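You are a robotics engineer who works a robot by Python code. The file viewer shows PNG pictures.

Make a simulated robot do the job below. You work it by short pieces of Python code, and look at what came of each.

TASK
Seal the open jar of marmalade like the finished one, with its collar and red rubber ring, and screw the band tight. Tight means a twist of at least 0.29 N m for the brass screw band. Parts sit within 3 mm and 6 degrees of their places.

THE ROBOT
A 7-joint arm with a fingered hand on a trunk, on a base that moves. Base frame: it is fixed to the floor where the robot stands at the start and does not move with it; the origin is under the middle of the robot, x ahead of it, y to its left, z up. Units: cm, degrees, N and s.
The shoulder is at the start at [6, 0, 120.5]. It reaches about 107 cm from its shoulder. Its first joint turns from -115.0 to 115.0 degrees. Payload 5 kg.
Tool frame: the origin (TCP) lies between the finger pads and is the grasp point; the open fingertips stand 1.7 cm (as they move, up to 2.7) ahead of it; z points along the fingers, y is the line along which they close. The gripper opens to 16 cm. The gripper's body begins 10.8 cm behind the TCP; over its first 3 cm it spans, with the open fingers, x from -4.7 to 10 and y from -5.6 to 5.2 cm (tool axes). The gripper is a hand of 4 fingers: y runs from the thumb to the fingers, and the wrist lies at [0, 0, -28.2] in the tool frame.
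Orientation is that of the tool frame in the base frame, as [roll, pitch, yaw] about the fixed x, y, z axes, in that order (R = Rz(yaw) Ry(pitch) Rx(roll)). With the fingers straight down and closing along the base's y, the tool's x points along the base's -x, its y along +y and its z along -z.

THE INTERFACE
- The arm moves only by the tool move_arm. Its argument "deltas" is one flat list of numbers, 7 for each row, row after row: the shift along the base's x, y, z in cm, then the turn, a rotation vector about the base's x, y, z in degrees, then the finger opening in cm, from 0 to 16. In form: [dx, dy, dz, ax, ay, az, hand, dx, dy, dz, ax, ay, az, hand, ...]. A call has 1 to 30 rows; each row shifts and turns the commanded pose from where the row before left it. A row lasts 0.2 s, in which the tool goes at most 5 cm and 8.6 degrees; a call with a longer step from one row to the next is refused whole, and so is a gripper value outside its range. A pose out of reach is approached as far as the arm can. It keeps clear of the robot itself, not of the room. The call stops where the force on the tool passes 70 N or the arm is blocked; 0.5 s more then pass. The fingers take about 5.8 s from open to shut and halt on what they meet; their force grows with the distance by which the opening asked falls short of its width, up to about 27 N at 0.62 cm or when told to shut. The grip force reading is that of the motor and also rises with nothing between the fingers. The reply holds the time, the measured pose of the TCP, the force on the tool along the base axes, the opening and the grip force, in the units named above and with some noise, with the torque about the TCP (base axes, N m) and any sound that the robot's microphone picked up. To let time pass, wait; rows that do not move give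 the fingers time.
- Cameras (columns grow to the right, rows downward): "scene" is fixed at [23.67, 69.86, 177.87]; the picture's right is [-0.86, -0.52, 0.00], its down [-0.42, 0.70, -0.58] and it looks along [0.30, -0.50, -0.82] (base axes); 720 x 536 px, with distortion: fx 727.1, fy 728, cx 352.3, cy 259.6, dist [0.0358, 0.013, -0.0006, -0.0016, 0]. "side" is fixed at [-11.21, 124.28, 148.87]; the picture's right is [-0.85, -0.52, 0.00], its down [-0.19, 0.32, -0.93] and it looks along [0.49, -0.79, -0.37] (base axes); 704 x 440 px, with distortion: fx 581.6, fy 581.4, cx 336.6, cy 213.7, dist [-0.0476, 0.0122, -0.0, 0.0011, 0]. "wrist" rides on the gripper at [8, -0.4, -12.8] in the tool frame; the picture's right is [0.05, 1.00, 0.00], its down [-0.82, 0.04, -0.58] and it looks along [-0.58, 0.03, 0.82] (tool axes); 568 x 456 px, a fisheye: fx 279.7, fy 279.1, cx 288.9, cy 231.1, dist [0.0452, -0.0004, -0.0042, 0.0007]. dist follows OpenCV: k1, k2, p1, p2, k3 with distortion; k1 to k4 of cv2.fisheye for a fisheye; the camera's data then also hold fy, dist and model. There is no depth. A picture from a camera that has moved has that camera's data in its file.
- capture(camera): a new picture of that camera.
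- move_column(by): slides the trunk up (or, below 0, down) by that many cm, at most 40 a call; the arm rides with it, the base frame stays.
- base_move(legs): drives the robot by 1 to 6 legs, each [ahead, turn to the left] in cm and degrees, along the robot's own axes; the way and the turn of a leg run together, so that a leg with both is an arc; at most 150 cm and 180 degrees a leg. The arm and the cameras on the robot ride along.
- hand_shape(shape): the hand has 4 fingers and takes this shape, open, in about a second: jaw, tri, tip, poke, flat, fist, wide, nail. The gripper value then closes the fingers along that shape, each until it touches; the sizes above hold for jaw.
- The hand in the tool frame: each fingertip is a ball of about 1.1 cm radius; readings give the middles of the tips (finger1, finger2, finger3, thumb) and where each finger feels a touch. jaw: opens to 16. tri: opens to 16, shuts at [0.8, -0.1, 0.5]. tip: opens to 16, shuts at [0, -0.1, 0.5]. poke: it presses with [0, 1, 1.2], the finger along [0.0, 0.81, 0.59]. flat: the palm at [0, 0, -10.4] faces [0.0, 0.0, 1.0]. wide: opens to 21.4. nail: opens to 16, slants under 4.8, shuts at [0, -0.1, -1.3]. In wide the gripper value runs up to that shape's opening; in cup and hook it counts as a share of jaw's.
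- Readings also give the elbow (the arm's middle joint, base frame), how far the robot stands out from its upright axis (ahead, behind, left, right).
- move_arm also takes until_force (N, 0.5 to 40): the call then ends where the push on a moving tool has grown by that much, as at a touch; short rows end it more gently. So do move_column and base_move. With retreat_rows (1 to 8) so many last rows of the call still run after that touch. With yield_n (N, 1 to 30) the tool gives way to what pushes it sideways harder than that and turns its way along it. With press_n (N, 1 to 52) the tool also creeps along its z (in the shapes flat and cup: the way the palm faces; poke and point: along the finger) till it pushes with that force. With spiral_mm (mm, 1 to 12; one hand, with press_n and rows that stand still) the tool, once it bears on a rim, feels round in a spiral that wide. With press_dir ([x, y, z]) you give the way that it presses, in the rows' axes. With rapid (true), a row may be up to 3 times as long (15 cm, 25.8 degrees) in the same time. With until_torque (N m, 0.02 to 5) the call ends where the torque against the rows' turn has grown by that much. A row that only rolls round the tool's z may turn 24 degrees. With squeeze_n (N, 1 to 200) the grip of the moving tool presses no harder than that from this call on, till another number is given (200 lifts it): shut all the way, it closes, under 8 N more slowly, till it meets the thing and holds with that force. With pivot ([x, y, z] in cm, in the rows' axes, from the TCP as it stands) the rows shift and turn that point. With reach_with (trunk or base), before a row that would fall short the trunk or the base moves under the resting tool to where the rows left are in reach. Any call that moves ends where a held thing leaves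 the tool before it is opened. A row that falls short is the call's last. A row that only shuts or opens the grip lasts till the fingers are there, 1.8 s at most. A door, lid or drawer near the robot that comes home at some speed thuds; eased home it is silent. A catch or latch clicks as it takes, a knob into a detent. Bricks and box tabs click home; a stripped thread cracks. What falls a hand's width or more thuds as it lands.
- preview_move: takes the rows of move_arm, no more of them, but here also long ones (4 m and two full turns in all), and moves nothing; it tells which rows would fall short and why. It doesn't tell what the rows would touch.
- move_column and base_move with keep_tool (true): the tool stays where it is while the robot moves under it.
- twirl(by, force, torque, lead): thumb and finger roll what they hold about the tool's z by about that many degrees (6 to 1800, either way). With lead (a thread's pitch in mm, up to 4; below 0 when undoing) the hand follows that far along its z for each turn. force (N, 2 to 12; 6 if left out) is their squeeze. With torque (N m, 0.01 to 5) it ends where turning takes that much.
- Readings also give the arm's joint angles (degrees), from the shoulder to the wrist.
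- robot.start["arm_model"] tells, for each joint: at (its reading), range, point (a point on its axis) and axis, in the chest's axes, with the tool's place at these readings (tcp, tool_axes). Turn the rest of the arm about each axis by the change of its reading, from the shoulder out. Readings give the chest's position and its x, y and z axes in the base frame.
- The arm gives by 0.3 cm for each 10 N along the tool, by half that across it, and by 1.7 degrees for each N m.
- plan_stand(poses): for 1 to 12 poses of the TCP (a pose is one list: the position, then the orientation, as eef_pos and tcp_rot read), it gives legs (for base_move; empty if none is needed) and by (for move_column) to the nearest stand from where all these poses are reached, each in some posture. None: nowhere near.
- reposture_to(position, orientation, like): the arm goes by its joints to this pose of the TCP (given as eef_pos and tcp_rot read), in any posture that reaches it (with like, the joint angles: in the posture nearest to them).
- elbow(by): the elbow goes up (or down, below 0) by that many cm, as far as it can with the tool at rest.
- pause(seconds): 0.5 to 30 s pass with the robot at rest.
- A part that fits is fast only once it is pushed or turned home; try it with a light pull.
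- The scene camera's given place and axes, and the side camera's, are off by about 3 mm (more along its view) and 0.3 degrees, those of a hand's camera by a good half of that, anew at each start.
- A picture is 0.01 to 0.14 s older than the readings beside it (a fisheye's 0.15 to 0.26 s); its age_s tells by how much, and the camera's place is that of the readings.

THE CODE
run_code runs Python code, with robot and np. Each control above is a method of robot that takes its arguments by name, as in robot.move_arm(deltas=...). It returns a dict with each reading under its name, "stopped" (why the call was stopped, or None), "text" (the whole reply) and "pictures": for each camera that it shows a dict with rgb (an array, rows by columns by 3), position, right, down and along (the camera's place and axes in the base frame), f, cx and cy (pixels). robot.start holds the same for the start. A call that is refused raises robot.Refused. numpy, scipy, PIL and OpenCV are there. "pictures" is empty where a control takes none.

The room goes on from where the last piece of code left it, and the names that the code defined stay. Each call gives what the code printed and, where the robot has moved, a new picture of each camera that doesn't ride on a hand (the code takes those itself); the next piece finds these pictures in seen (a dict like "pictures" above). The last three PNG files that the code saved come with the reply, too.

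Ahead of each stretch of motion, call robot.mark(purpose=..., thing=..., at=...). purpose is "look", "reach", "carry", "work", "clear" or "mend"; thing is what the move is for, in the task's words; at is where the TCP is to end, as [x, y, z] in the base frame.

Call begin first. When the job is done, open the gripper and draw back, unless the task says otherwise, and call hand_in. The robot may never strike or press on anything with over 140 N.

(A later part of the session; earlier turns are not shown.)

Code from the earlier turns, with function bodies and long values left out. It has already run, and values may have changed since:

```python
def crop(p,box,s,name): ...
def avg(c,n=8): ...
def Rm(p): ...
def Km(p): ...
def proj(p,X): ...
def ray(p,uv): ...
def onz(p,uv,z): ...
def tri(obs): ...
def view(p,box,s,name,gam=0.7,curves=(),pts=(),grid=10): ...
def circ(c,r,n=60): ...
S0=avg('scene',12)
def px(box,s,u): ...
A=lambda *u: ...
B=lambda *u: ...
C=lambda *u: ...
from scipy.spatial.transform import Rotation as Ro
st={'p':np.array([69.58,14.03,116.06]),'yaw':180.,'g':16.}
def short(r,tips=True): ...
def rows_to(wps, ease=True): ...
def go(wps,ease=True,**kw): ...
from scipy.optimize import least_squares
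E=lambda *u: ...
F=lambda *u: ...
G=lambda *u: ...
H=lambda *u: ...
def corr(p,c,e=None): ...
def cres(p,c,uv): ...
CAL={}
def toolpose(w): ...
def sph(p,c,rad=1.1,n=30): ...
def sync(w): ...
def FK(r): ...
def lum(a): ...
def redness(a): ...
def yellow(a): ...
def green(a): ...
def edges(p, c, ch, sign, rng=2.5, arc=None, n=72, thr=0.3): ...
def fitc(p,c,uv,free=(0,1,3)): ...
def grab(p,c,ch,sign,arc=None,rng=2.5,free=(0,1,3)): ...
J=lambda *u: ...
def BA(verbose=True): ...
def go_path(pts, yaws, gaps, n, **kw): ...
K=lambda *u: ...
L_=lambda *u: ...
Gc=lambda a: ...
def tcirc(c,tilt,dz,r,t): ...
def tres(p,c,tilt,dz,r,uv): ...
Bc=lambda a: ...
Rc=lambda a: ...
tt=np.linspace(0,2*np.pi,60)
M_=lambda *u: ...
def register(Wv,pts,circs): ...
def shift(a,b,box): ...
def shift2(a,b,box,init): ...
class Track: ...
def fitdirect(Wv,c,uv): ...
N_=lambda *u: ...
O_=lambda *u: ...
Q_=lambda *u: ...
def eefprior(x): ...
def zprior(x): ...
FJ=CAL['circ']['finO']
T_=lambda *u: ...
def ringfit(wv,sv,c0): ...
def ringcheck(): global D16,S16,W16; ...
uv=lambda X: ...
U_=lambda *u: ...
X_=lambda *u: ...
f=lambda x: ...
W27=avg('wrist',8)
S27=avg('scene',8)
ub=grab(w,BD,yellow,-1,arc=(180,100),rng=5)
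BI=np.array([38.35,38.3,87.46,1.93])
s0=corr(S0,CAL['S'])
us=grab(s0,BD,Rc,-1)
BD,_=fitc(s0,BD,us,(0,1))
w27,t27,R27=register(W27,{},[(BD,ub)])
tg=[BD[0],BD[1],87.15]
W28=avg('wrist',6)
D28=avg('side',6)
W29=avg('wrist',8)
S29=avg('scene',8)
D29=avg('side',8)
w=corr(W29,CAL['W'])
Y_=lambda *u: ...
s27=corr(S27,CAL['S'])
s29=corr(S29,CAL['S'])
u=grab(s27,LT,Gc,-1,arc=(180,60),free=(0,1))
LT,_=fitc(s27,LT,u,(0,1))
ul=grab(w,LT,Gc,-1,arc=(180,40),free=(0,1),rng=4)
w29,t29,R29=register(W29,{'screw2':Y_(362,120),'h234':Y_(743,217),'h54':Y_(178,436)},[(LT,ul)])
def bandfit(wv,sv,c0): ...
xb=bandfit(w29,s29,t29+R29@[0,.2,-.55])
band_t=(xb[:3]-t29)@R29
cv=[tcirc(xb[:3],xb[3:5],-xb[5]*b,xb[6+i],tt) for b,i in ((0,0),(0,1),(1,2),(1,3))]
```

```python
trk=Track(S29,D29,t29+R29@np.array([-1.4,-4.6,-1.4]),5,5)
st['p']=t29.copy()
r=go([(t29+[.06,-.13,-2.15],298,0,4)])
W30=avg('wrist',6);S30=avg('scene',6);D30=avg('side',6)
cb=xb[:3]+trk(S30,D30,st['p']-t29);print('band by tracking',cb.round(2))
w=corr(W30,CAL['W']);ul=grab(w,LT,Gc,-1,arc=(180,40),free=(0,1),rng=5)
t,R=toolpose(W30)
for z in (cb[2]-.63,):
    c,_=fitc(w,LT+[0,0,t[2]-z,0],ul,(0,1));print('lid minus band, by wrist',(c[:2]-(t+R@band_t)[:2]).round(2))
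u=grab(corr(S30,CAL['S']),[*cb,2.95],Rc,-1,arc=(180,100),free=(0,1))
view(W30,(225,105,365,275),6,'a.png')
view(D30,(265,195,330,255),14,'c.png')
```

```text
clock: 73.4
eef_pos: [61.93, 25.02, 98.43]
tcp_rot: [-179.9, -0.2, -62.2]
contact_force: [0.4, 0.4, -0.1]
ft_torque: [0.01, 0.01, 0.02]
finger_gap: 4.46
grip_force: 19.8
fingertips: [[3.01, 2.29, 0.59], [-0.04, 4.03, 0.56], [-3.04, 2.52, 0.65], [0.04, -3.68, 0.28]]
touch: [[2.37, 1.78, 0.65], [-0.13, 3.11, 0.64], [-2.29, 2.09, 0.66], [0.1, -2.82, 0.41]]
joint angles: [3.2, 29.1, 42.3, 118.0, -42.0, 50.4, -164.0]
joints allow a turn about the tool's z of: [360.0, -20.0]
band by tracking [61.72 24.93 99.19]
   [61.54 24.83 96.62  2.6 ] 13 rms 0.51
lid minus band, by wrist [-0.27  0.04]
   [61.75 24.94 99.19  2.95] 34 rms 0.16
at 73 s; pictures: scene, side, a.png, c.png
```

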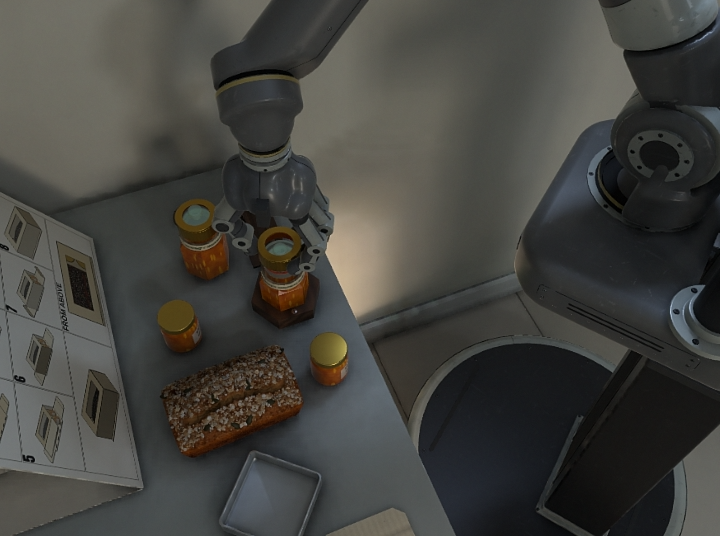

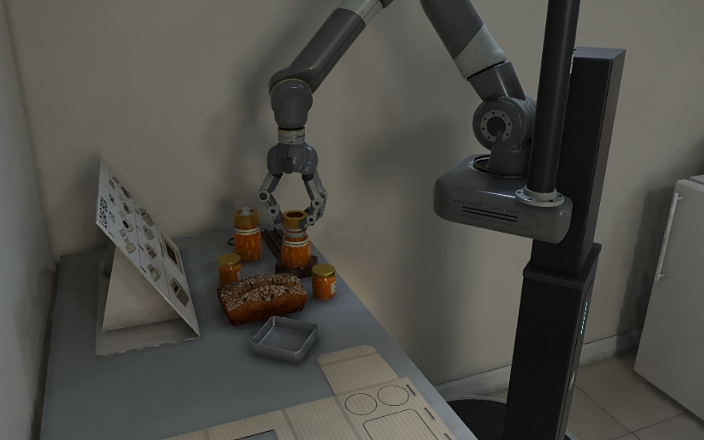

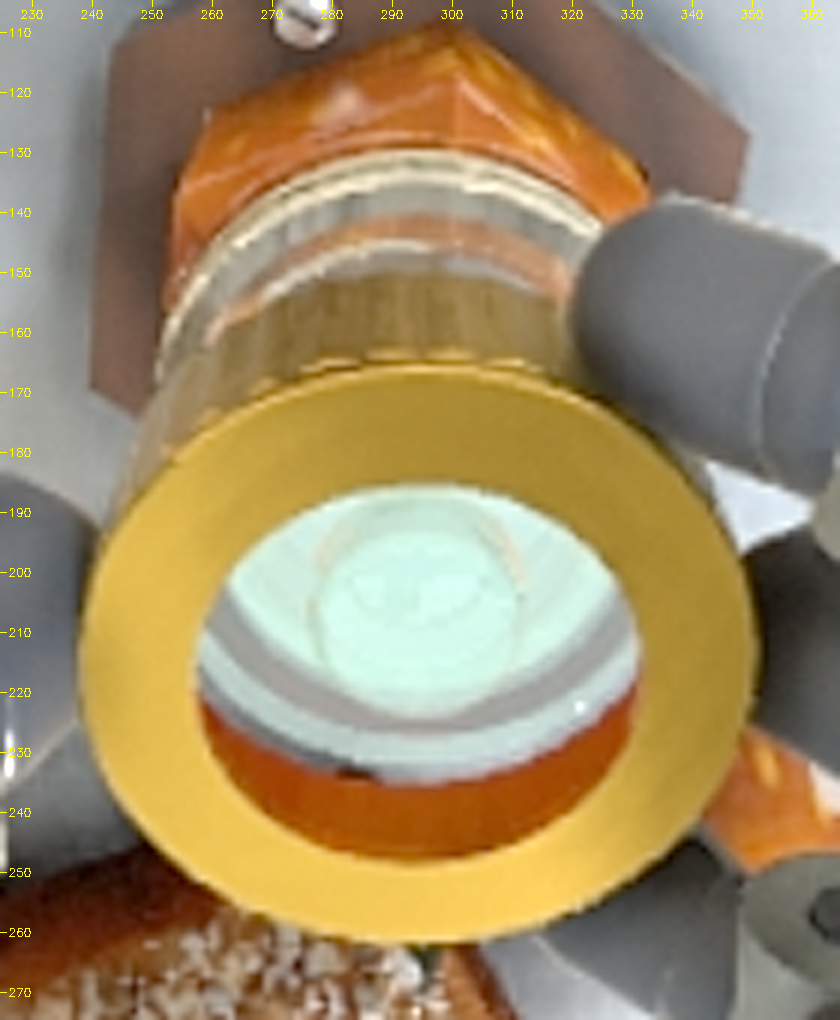

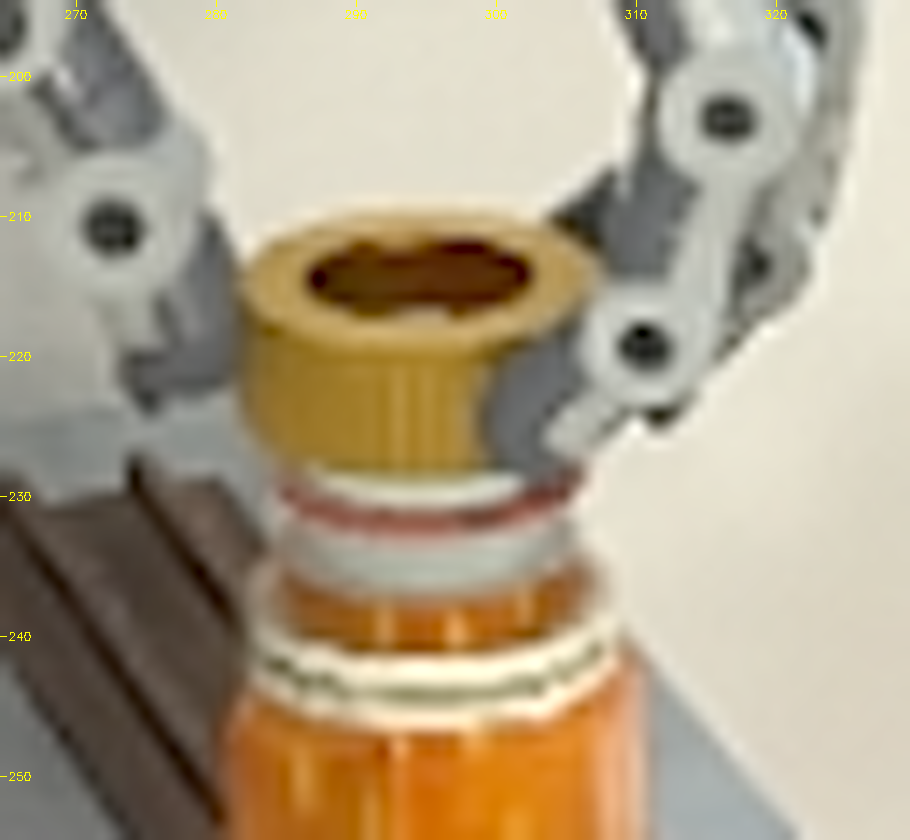

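```python
p_=st['p'].copy()
r=go([(p_+[0,0,-2.2],298,0,10)],ease=False,until_force=5)
W31=avg('wrist',6);S31=avg('scene',6);D31=avg('side',6)
cb=xb[:3]+trk(S31,D31,np.array(r['eef_pos'])-t29);print('band by tracking',cb.round(2))
u=grab(corr(S31,CAL['S']),[*cb,2.95],Rc,-1,arc=(180,100),free=(0,1))
view(W31,(225,105,365,275),6,'a.png')
view(D31,(225,195,330,265),10,'c.png')
```

```text
clock: 75.5
eef_pos: [62.1, 24.98, 97.04]
tcp_rot: [179.9, -0.2, -62.2]
contact_force: [-0.5, -0.4, 0.9]
ft_torque: [-0.07, 0.11, -0.02]
finger_gap: 4.46
grip_force: 20.2
fingertips: [[3.01, 2.29, 0.59], [-0.04, 3.88, 0.59], [-3.02, 2.36, 0.66], [0.07, -3.69, 0.36]]
touch: [[2.41, 1.8, 0.63], [-0.11, 3.1, 0.56], [-2.27, 2.05, 0.66], [0.11, -2.84, 0.32]]
joint angles: [2.3, 30.7, 41.2, 118.2, -43.2, 49.0, -162.5]
joints allow a turn about the tool's z of: [360.0, -20.0]
stopped in row 8: the force on the tool changed by as much as was asked; the commanded pose now lies on the row's line, as far along as the tool got
band by tracking [61.73 24.89 97.87]
   [61.76 24.88 97.87  2.95] 37 rms 0.15
at 76 s; pictures: scene, side, a.png, c.png
```

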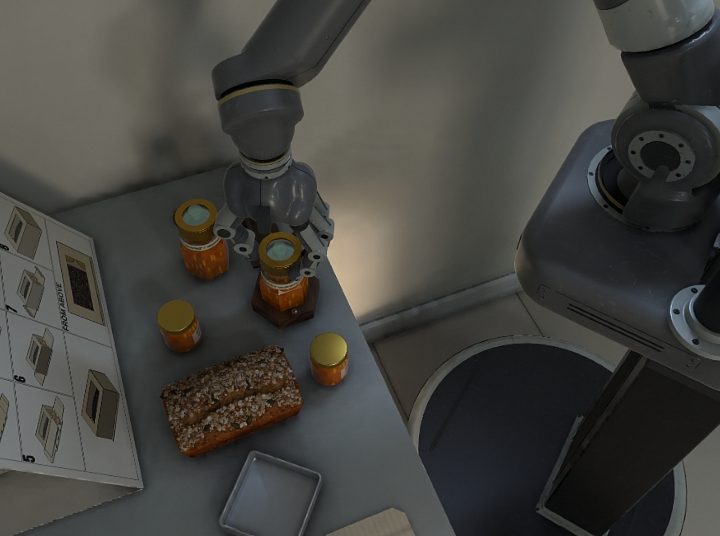

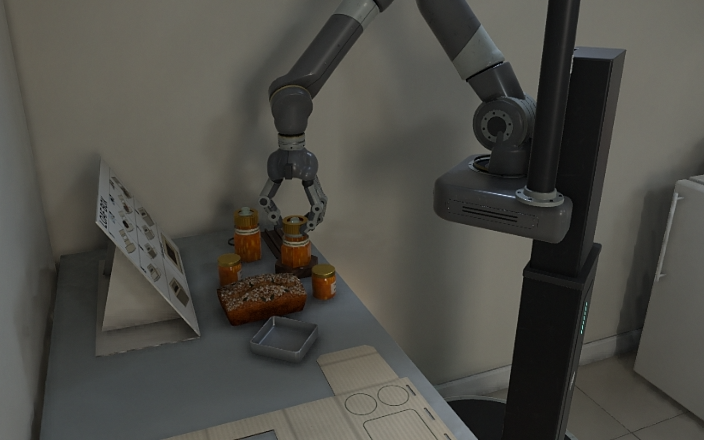

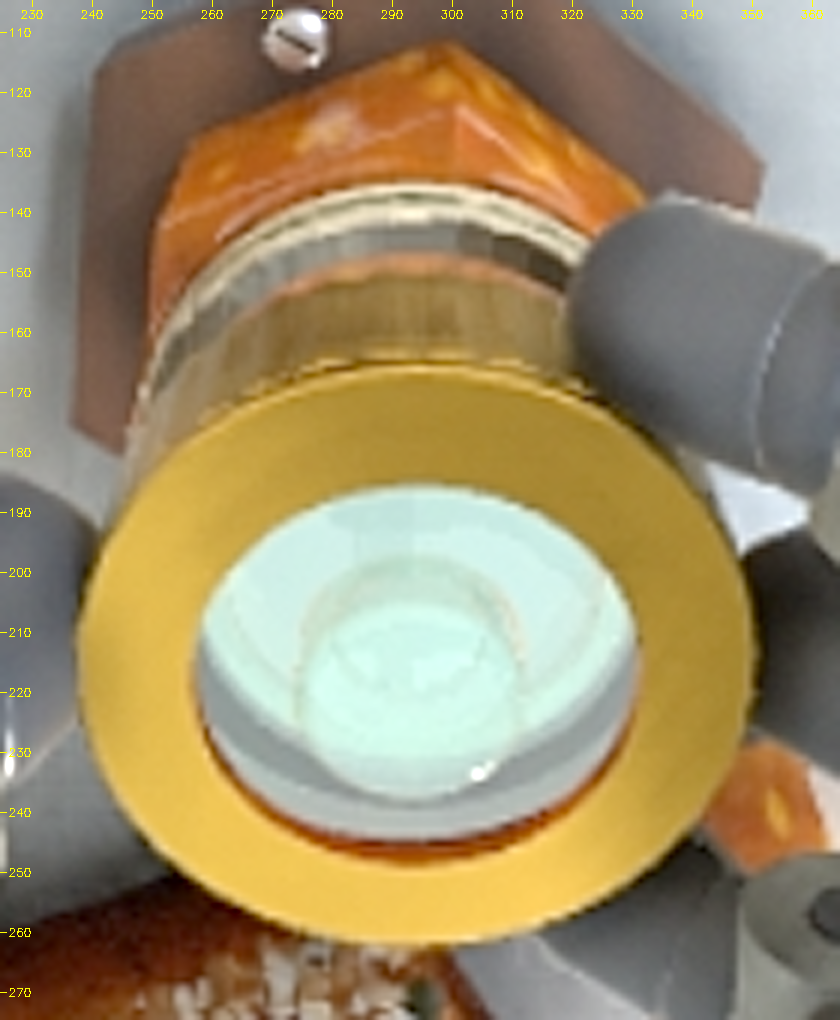

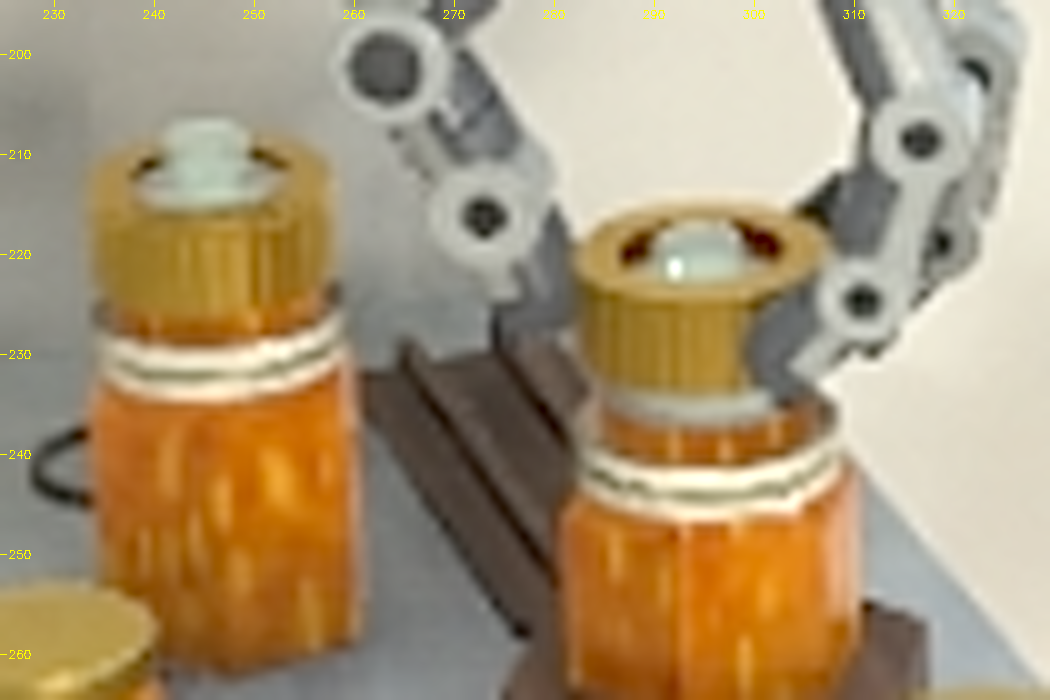

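```python
robot.mark(purpose='work',thing='brass screw band',at=[61.7,24.9,96.2])
def Rtool(yaw): return Ro.from_euler('xyz',[180,0,yaw],degrees=True).as_matrix()
piv_t=np.array([-.09,.14,0])
def turn(steps,tq,press=4,dxy=(0,0)):
    pv=Rtool(st['yaw'])@piv_t
    rows=[[0,0,0,0,0,-a,0] for a in steps];rows[0][0],rows[0][1]=dxy
    r=robot.move_arm(deltas=[float(x) for x in np.ravel(rows)],pivot=[float(x) for x in pv],press_n=press,until_torque=tq)
    short(r);y=st['yaw']-sum(steps);st['yaw']=y+((r['tcp_rot'][2]-y+20)%360-20) if r['stopped'] else y
    return r
def look(names=('a.png','b.png','c.png'),z=None):
    global Wn,Sn,Dn
    Wn=avg('wrist',6);Sn=avg('scene',6);Dn=avg('side',6)
    view(Wn,(215,105,375,285),5.5,names[0]);view(Sn,(230,205,335,320),8,names[1])
    view(corr(Dn,CAL['D']),(225,195,330,265),10,names[2],curves=[circ([61.72,24.93,96.95],2.97,30),circ(FJ,2.97,30)])
r=turn([5]+[8.5]*20+[5],0.2,dxy=(-.02,.04))
look()
```

```text
clock: 80.2
eef_pos: [61.67, 25.04, 96.93]
tcp_rot: [179.8, -0.1, 118.0]
contact_force: [-2.1, -1.3, 3.0]
ft_torque: [-0.04, 0.03, 0.07]
finger_gap: 4.5
grip_force: 19.6
fingertips: [[2.97, 2.18, 0.63], [-0.04, 3.88, 0.59], [-3.02, 2.36, 0.66], [0.04, -3.69, 0.26]]
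touch: [[2.42, 1.82, 0.51], [-0.07, 3.16, 0.54], [-2.34, 2.03, 0.63], [0.05, -2.83, 0.49]]
joint angles: [-29.2, 24.3, 3.8, 119.0, -13.3, 42.6, -4.5]
joints allow a turn about the tool's z of: [280.0, -200.0]
at 80 s; pictures: scene, side, a.png, b.png, c.png
```

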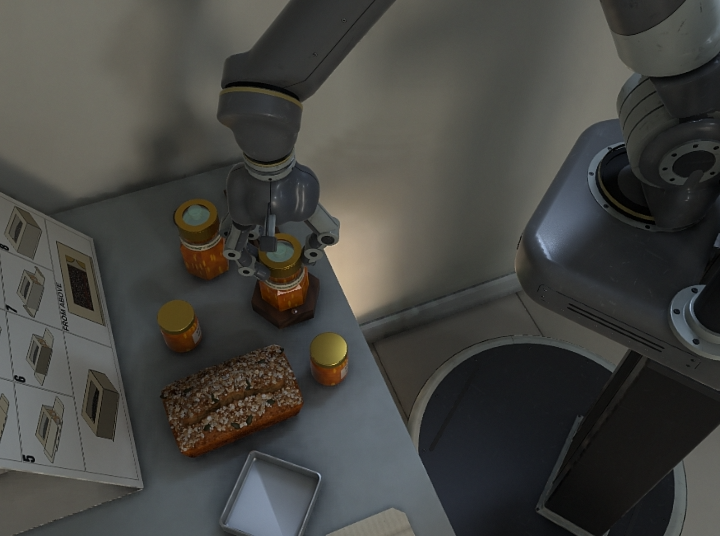

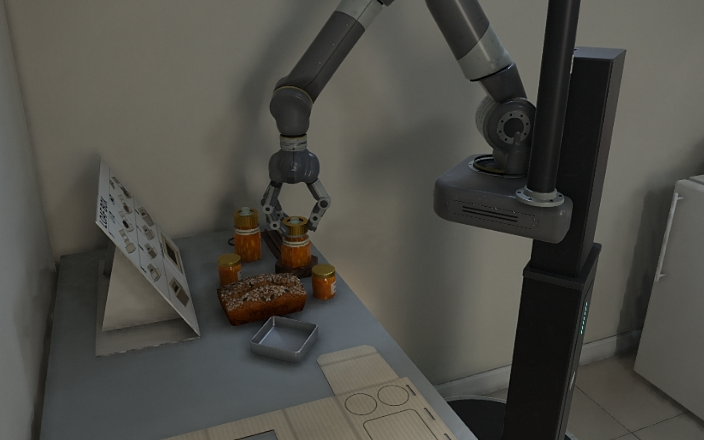

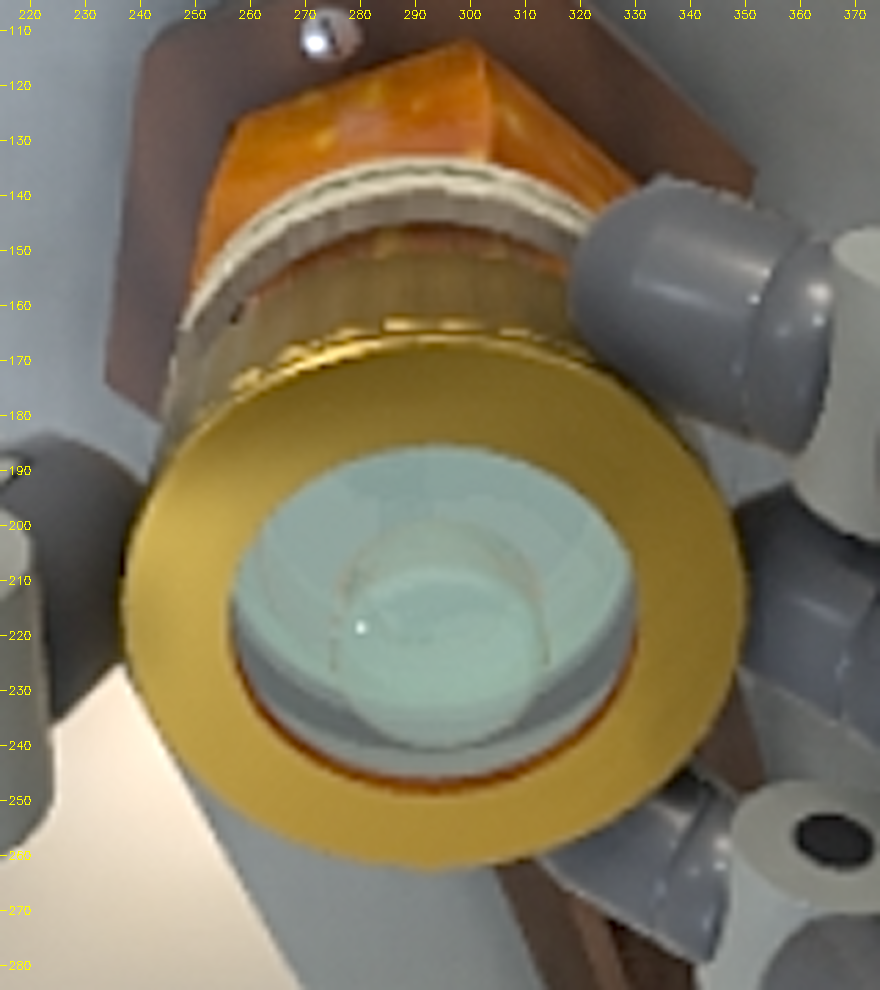

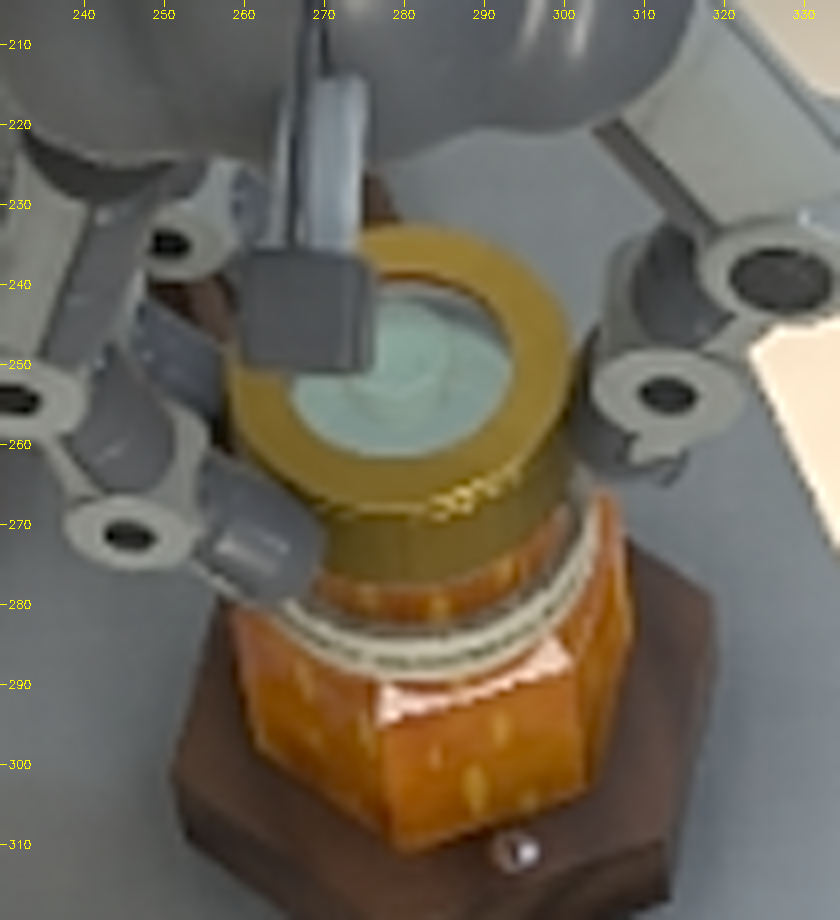

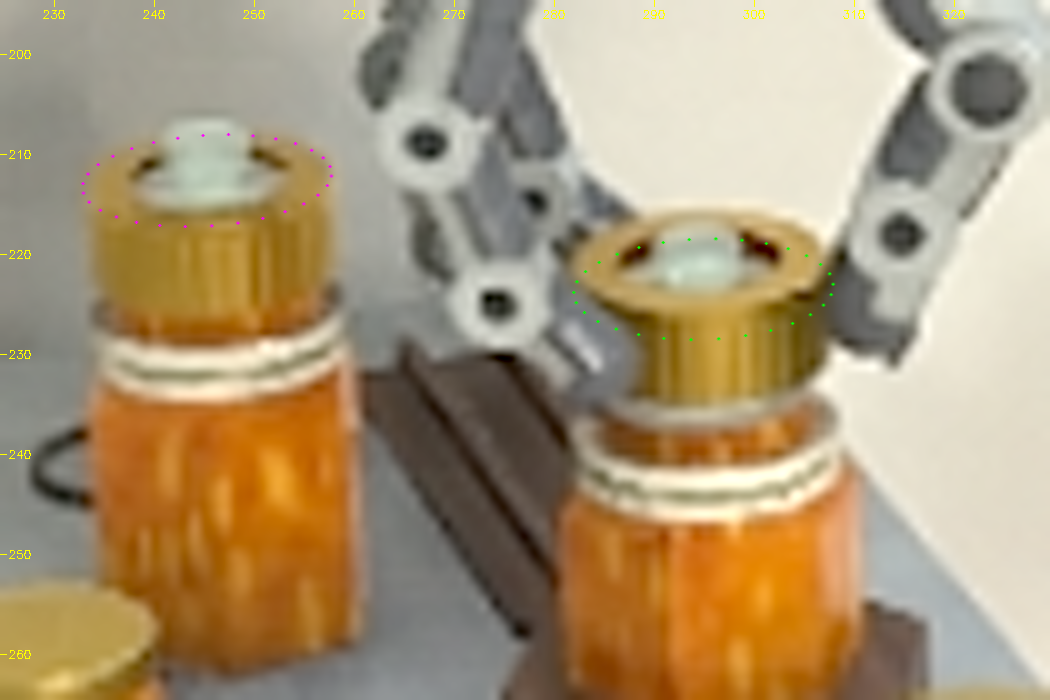

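```python
def bandz(S_,D_,z0):
    s=corr(S_,CAL['S']);d=corr(D_,CAL['D']);c0=np.array([61.74,24.95,z0,2.95])
    u1=edges(s,c0,Rc,-1,2.5,(180,100));u2=edges(s,c0+[0,0,0,-1.02],yellow,1,2.5,(0,80));u3=edges(d,c0+[0,0,-2.31,.03],Gc,0+1,2,(0,15))
    f=lambda x:np.r_[cres(s,[61.74+.6*x[0],24.95+.8*x[0],x[1],2.95],u1),cres(s,[61.74+.6*x[0],24.95+.8*x[0],x[1],1.93],u2)]
    print('band top',least_squares(f,[0,z0],loss='cauchy',f_scale=.3).x.round(2))
try: bandz(Sn,Dn,97.65)
except Exception as e: print(e)
r=turn([5]+[8.5]*24+[5],0.2,dxy=(-.03,-.02));print(r['elbow'])
look()
try: bandz(Sn,Dn,97.4)
except Exception as e: print(e)
```

```text
band top [ 0.04 97.66]
clock: 85.8
eef_pos: [61.91, 24.73, 96.68]
tcp_rot: [179.9, -0.3, -96.4]
contact_force: [-0.8, -1.7, 4.0]
ft_torque: [-0.04, 0.1, 0.06]
finger_gap: 4.49
grip_force: 20.2
fingertips: [[2.98, 2.3, 0.58], [-0.04, 3.88, 0.59], [-3.02, 2.36, 0.66], [0.04, -3.69, 0.26]]
touch: [[2.35, 1.83, 0.55], [-0.03, 3.18, 0.6], [-2.27, 2.0, 0.66], [0.08, -2.83, 0.33]]
joint angles: [-73.2, 34.5, -48.8, 118.3, 23.9, 51.4, 173.8]
joints allow a turn about the tool's z of: [60.0, -360.0]
[32.59, 22.24, 150.62]
band top [-0.03 97.41]
at 86 s; pictures: scene, side, a.png, b.png, c.png
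```

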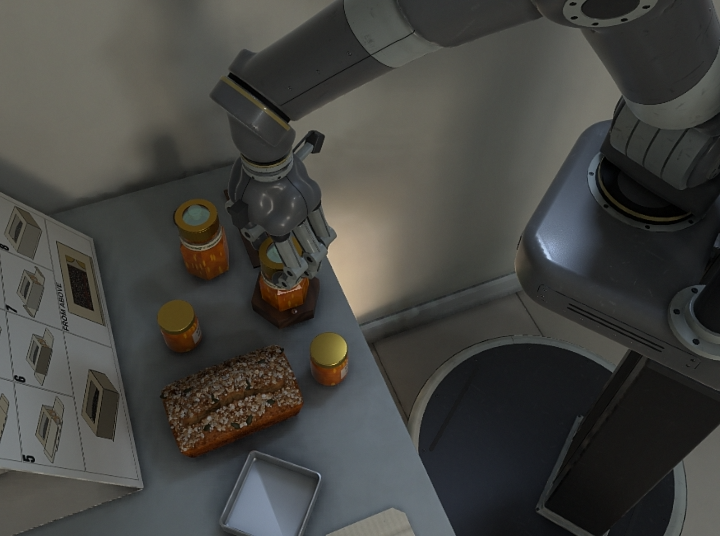

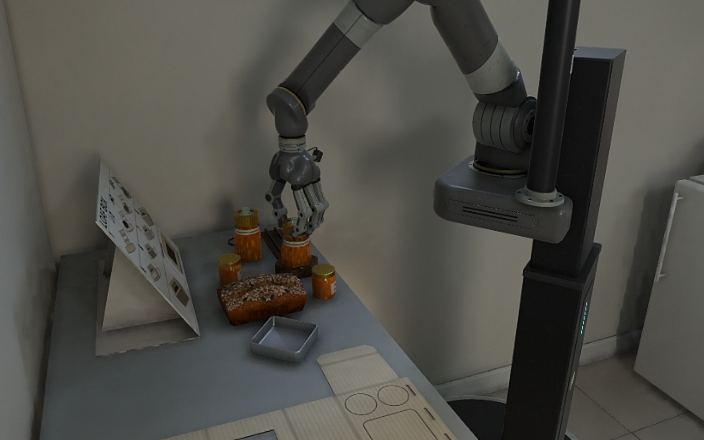

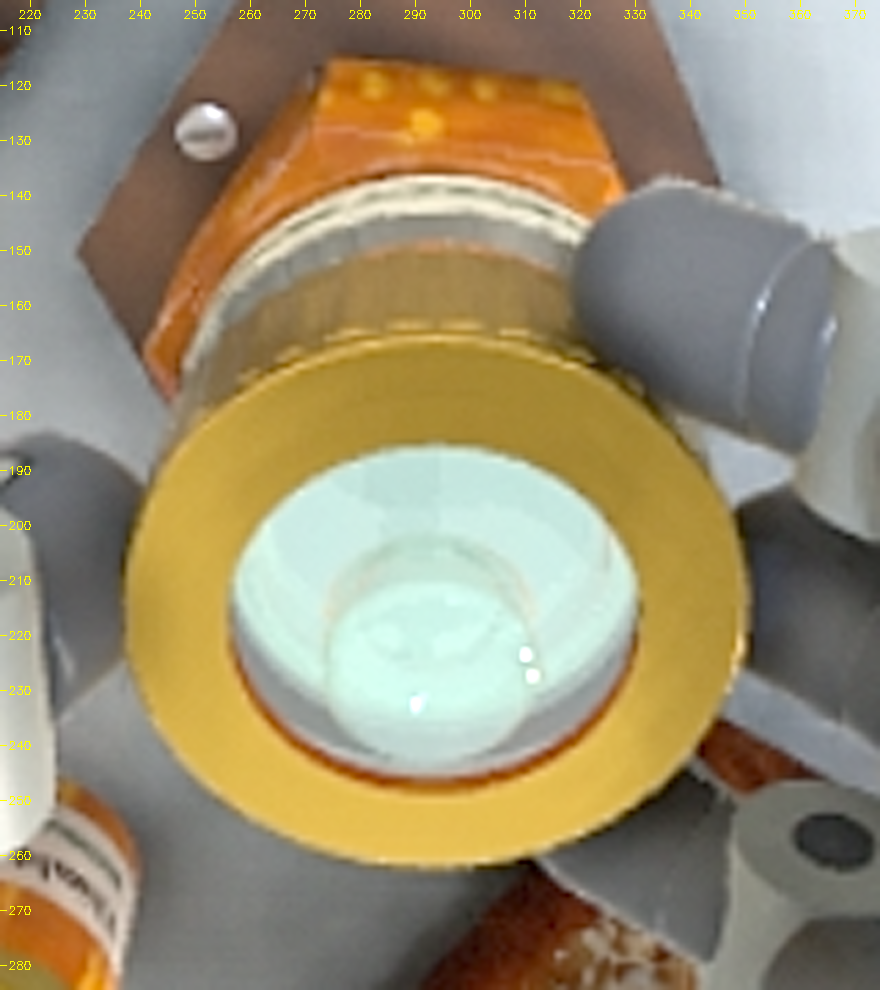

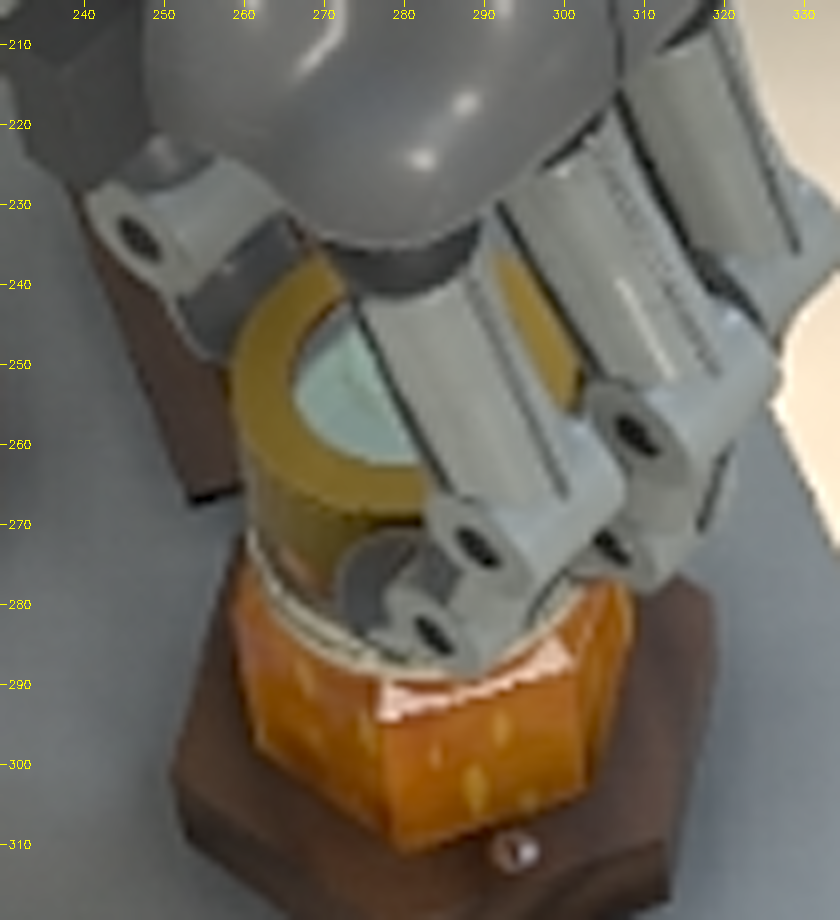

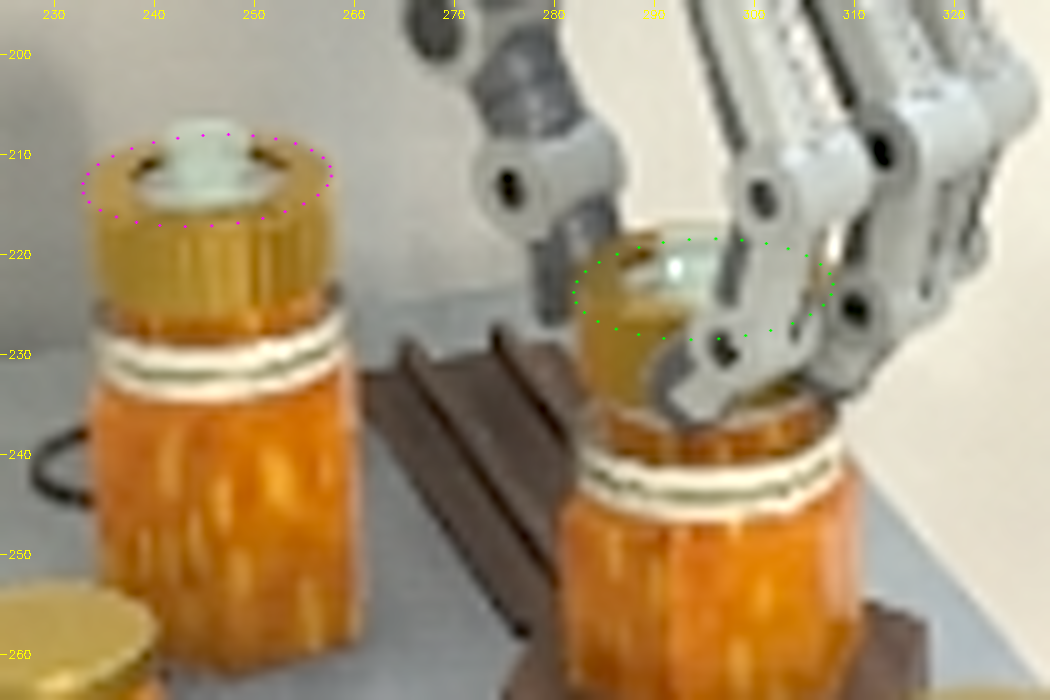

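```python
y0=st['yaw'];y1=302.
dxy=Rtool(y0)@piv_t-Rtool(y1)@piv_t+[-.01,-.03,.3]
tot=y1-y0
mid=[8,15]+[(tot-8-15-15-8-4)/17]*17+[15]
rows=[[0,0,0,0,0,0,8.0]]+[[0,0,0,0,0,a,8.0] for a in mid]+[[*(dxy/2),0,0,8,7.6],[*(dxy/2),0,0,4,7.2]]
r=robot.move_arm(deltas=[float(x) for x in np.ravel(rows)]);short(r);st['yaw']=y1;st['g']=7.2
def band_in_tool(Wv):
    w=corr(Wv,CAL['W']);t,R=toolpose(Wv);c0=t+R@[-.09,.14,-.45]
    u1=grab(w,[*c0,2.95],yellow,-1,arc=[(180,45),(90,20),(-90,20)],free=(0,1),rng=5);u2=grab(w,[*c0,1.95],yellow,1,arc=(0,95),free=(0,1),rng=5)
    x=least_squares(lambda x:np.r_[cres(w,[*x,2.95],u1),cres(w,[*x,1.95],u2)],c0,loss='soft_l1',f_scale=.3).x
    print('band in tool',((x-t)@R).round(2));return (x-t)@R
look();bt=band_in_tool(Wn);bt0=band_in_tool(W31);bandz(Sn,Dn,97.4)
```

```text
clock: 92.2
eef_pos: [61.89, 25.01, 96.85]
tcp_rot: [-179.9, -0.2, -58.0]
contact_force: [-0.3, 0.8, 0.4]
ft_torque: [-0.02, 0.0, 0.01]
finger_gap: 7.03
grip_force: 0.0
fingertips: [[3.04, 4.62, 0.57], [-0.01, 4.58, 0.65], [-3.03, 4.62, 0.69], [0.03, -4.7, 0.3]]
joint angles: [3.5, 31.4, 42.7, 118.5, -45.0, 48.7, -164.9]
joints allow a turn about the tool's z of: [360.0, -20.0]
   [61.85 24.82 97.22  2.95] 34 rms 0.28
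   [61.87 24.78 97.22  1.95] 38 rms 0.16
band in tool [-0.09  0.1  -0.54]
   [61.79 24.94 97.51  2.95] 21 rms 0.18
   [61.82 24.81 97.51  1.95] 38 rms 0.28
band in tool [-0.07  0.14 -0.7 ]
band top [-0.03 97.43]
at 92 s; pictures: scene, side, a.png, b.png, c.png
```

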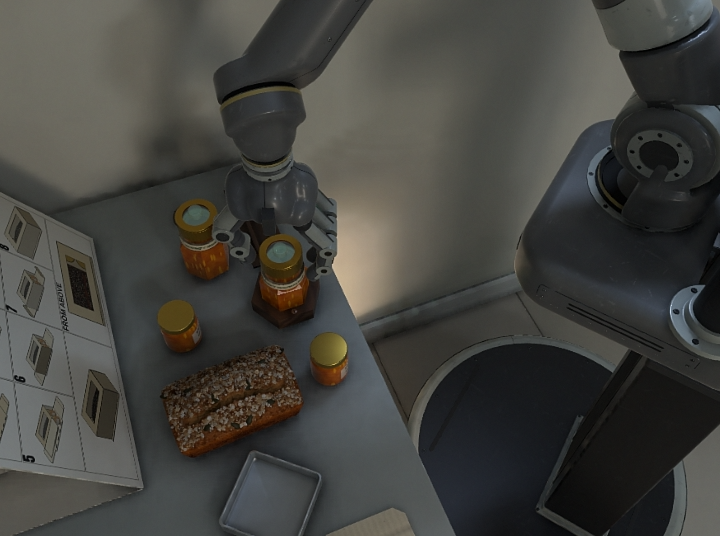

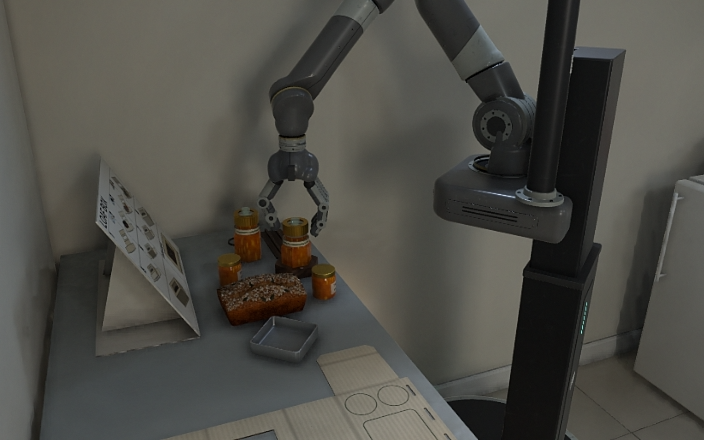

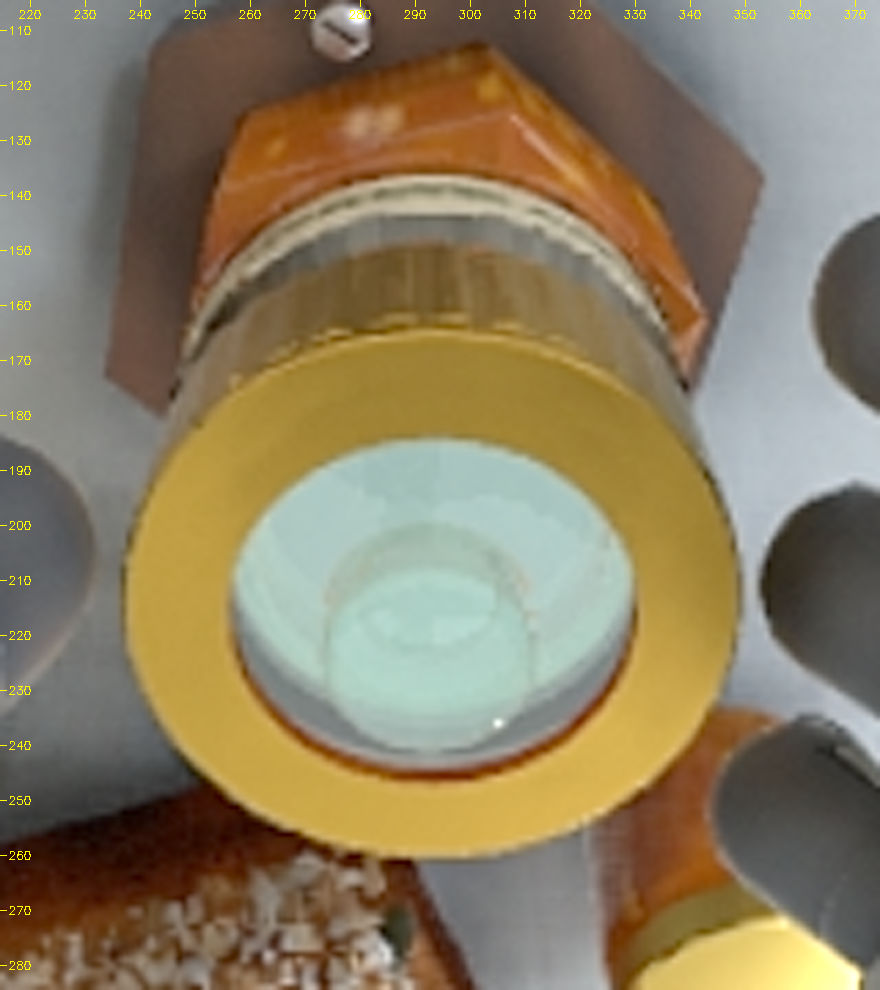

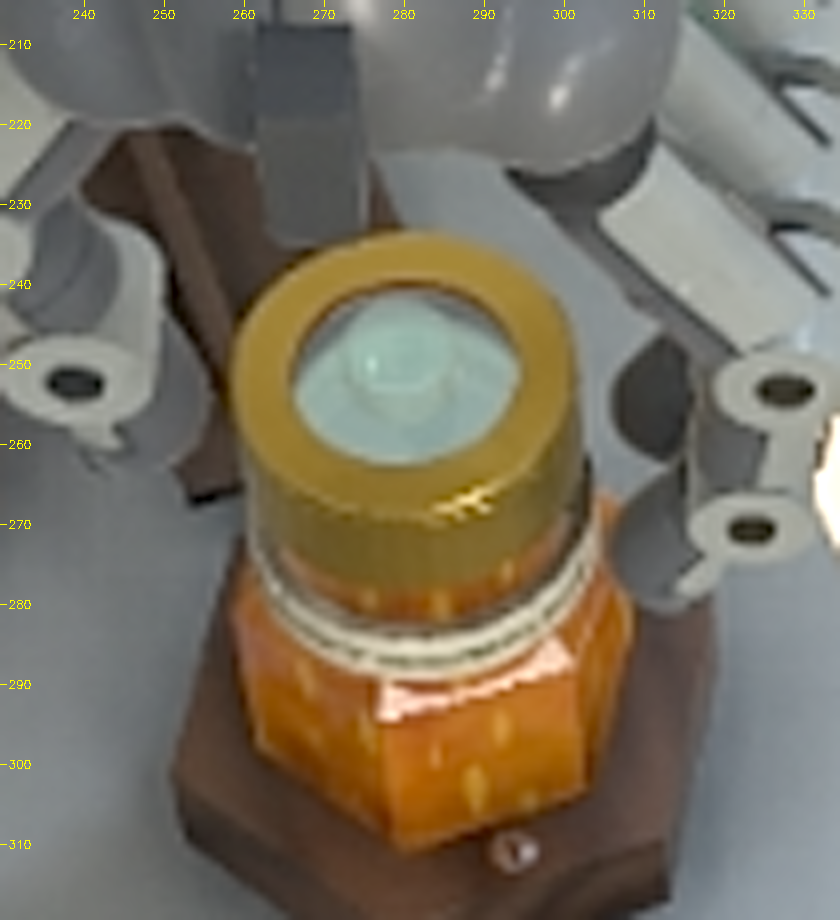

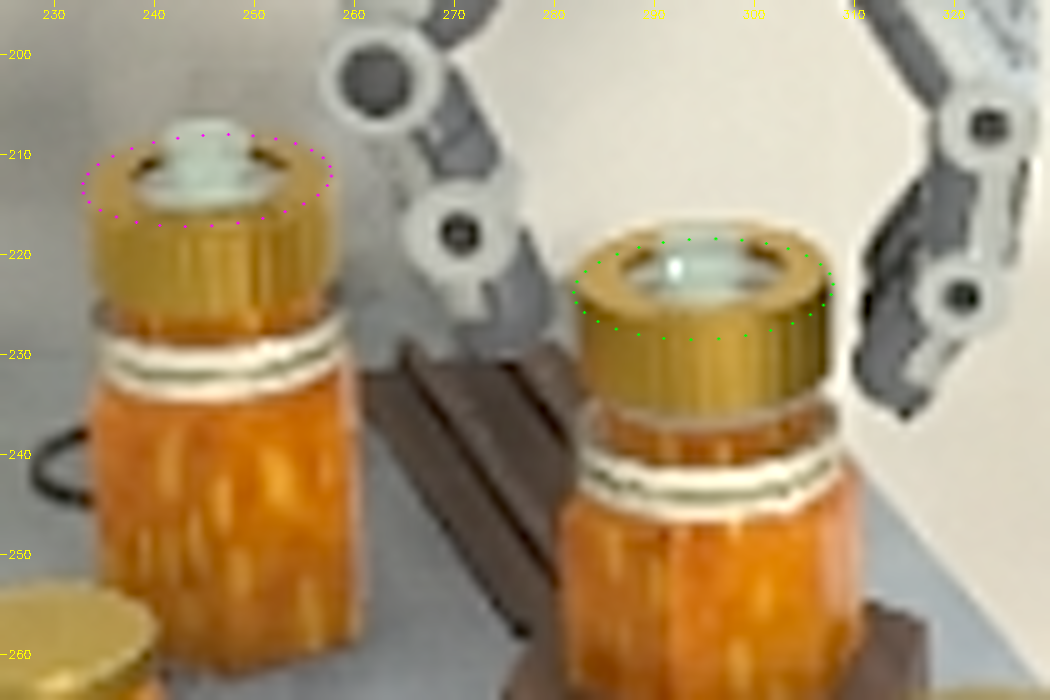

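```python
r=robot.move_arm(deltas=[0,0,0,0,0,0,0]*3,squeeze_n=20);short(r);st['g']=0
piv_t=np.array([-.09,.11,0])
if r['grip_force']>15 and np.linalg.norm(r['contact_force'])<12:
    r=turn([5]+[8.5]*28+[5],0.18)
look();bt=band_in_tool(Wn)
try: bandz(Sn,Dn,97.15)
except Exception as e: print(e)
```

```text
clock: 94.7
eef_pos: [61.91, 24.98, 96.8]
tcp_rot: [180.0, -0.2, -58.2]
contact_force: [-0.5, -1.4, 0.1]
mean force: [-0.09, -0.37, 0.11]
ft_torque: [-0.07, -0.01, -0.03]
finger_gap: 4.47
grip_force: 20.1
fingertips: [[2.98, 2.25, 0.63], [0.04, 3.91, 0.69], [-2.99, 2.47, 0.65], [0.0, -3.8, 0.43]]
touch: [[2.39, 1.85, 0.56], [0.14, 3.13, 0.59], [-2.39, 1.9, 0.6], [-0.08, -2.87, 0.38]]
joint angles: [3.4, 31.5, 42.6, 118.5, -45.0, 48.8, -164.8]
joints allow a turn about the tool's z of: [360.0, -20.0]
clock: 101.2
eef_pos: [61.63, 25.12, 96.4]
tcp_rot: [179.9, -0.3, 53.5]
contact_force: [-0.6, -1.5, 2.0]
ft_torque: [-0.04, 0.01, 0.04]
finger_gap: 4.44
grip_force: 19.8
fingertips: [[2.98, 2.25, 0.63], [0.04, 3.91, 0.69], [-2.99, 2.47, 0.65], [-0.04, -3.65, 0.43]]
touch: [[2.33, 1.77, 0.6], [0.06, 3.13, 0.53], [-2.41, 1.92, 0.56], [-0.09, -2.78, 0.27]]
joint angles: [-42.0, 25.2, -10.7, 119.0, -3.1, 42.1, 51.6]
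joints allow a turn about the tool's z of: [210.0, -260.0]
   [61.7  24.54 97.03  2.95] 28 rms 0.4
   [61.74 24.62 97.03  1.95] 38 rms 0.23
band in tool [-0.13  0.1  -0.64]
band top [-0.04 97.12]
at 101 s; pictures: scene, side, a.png, b.png, c.png
```

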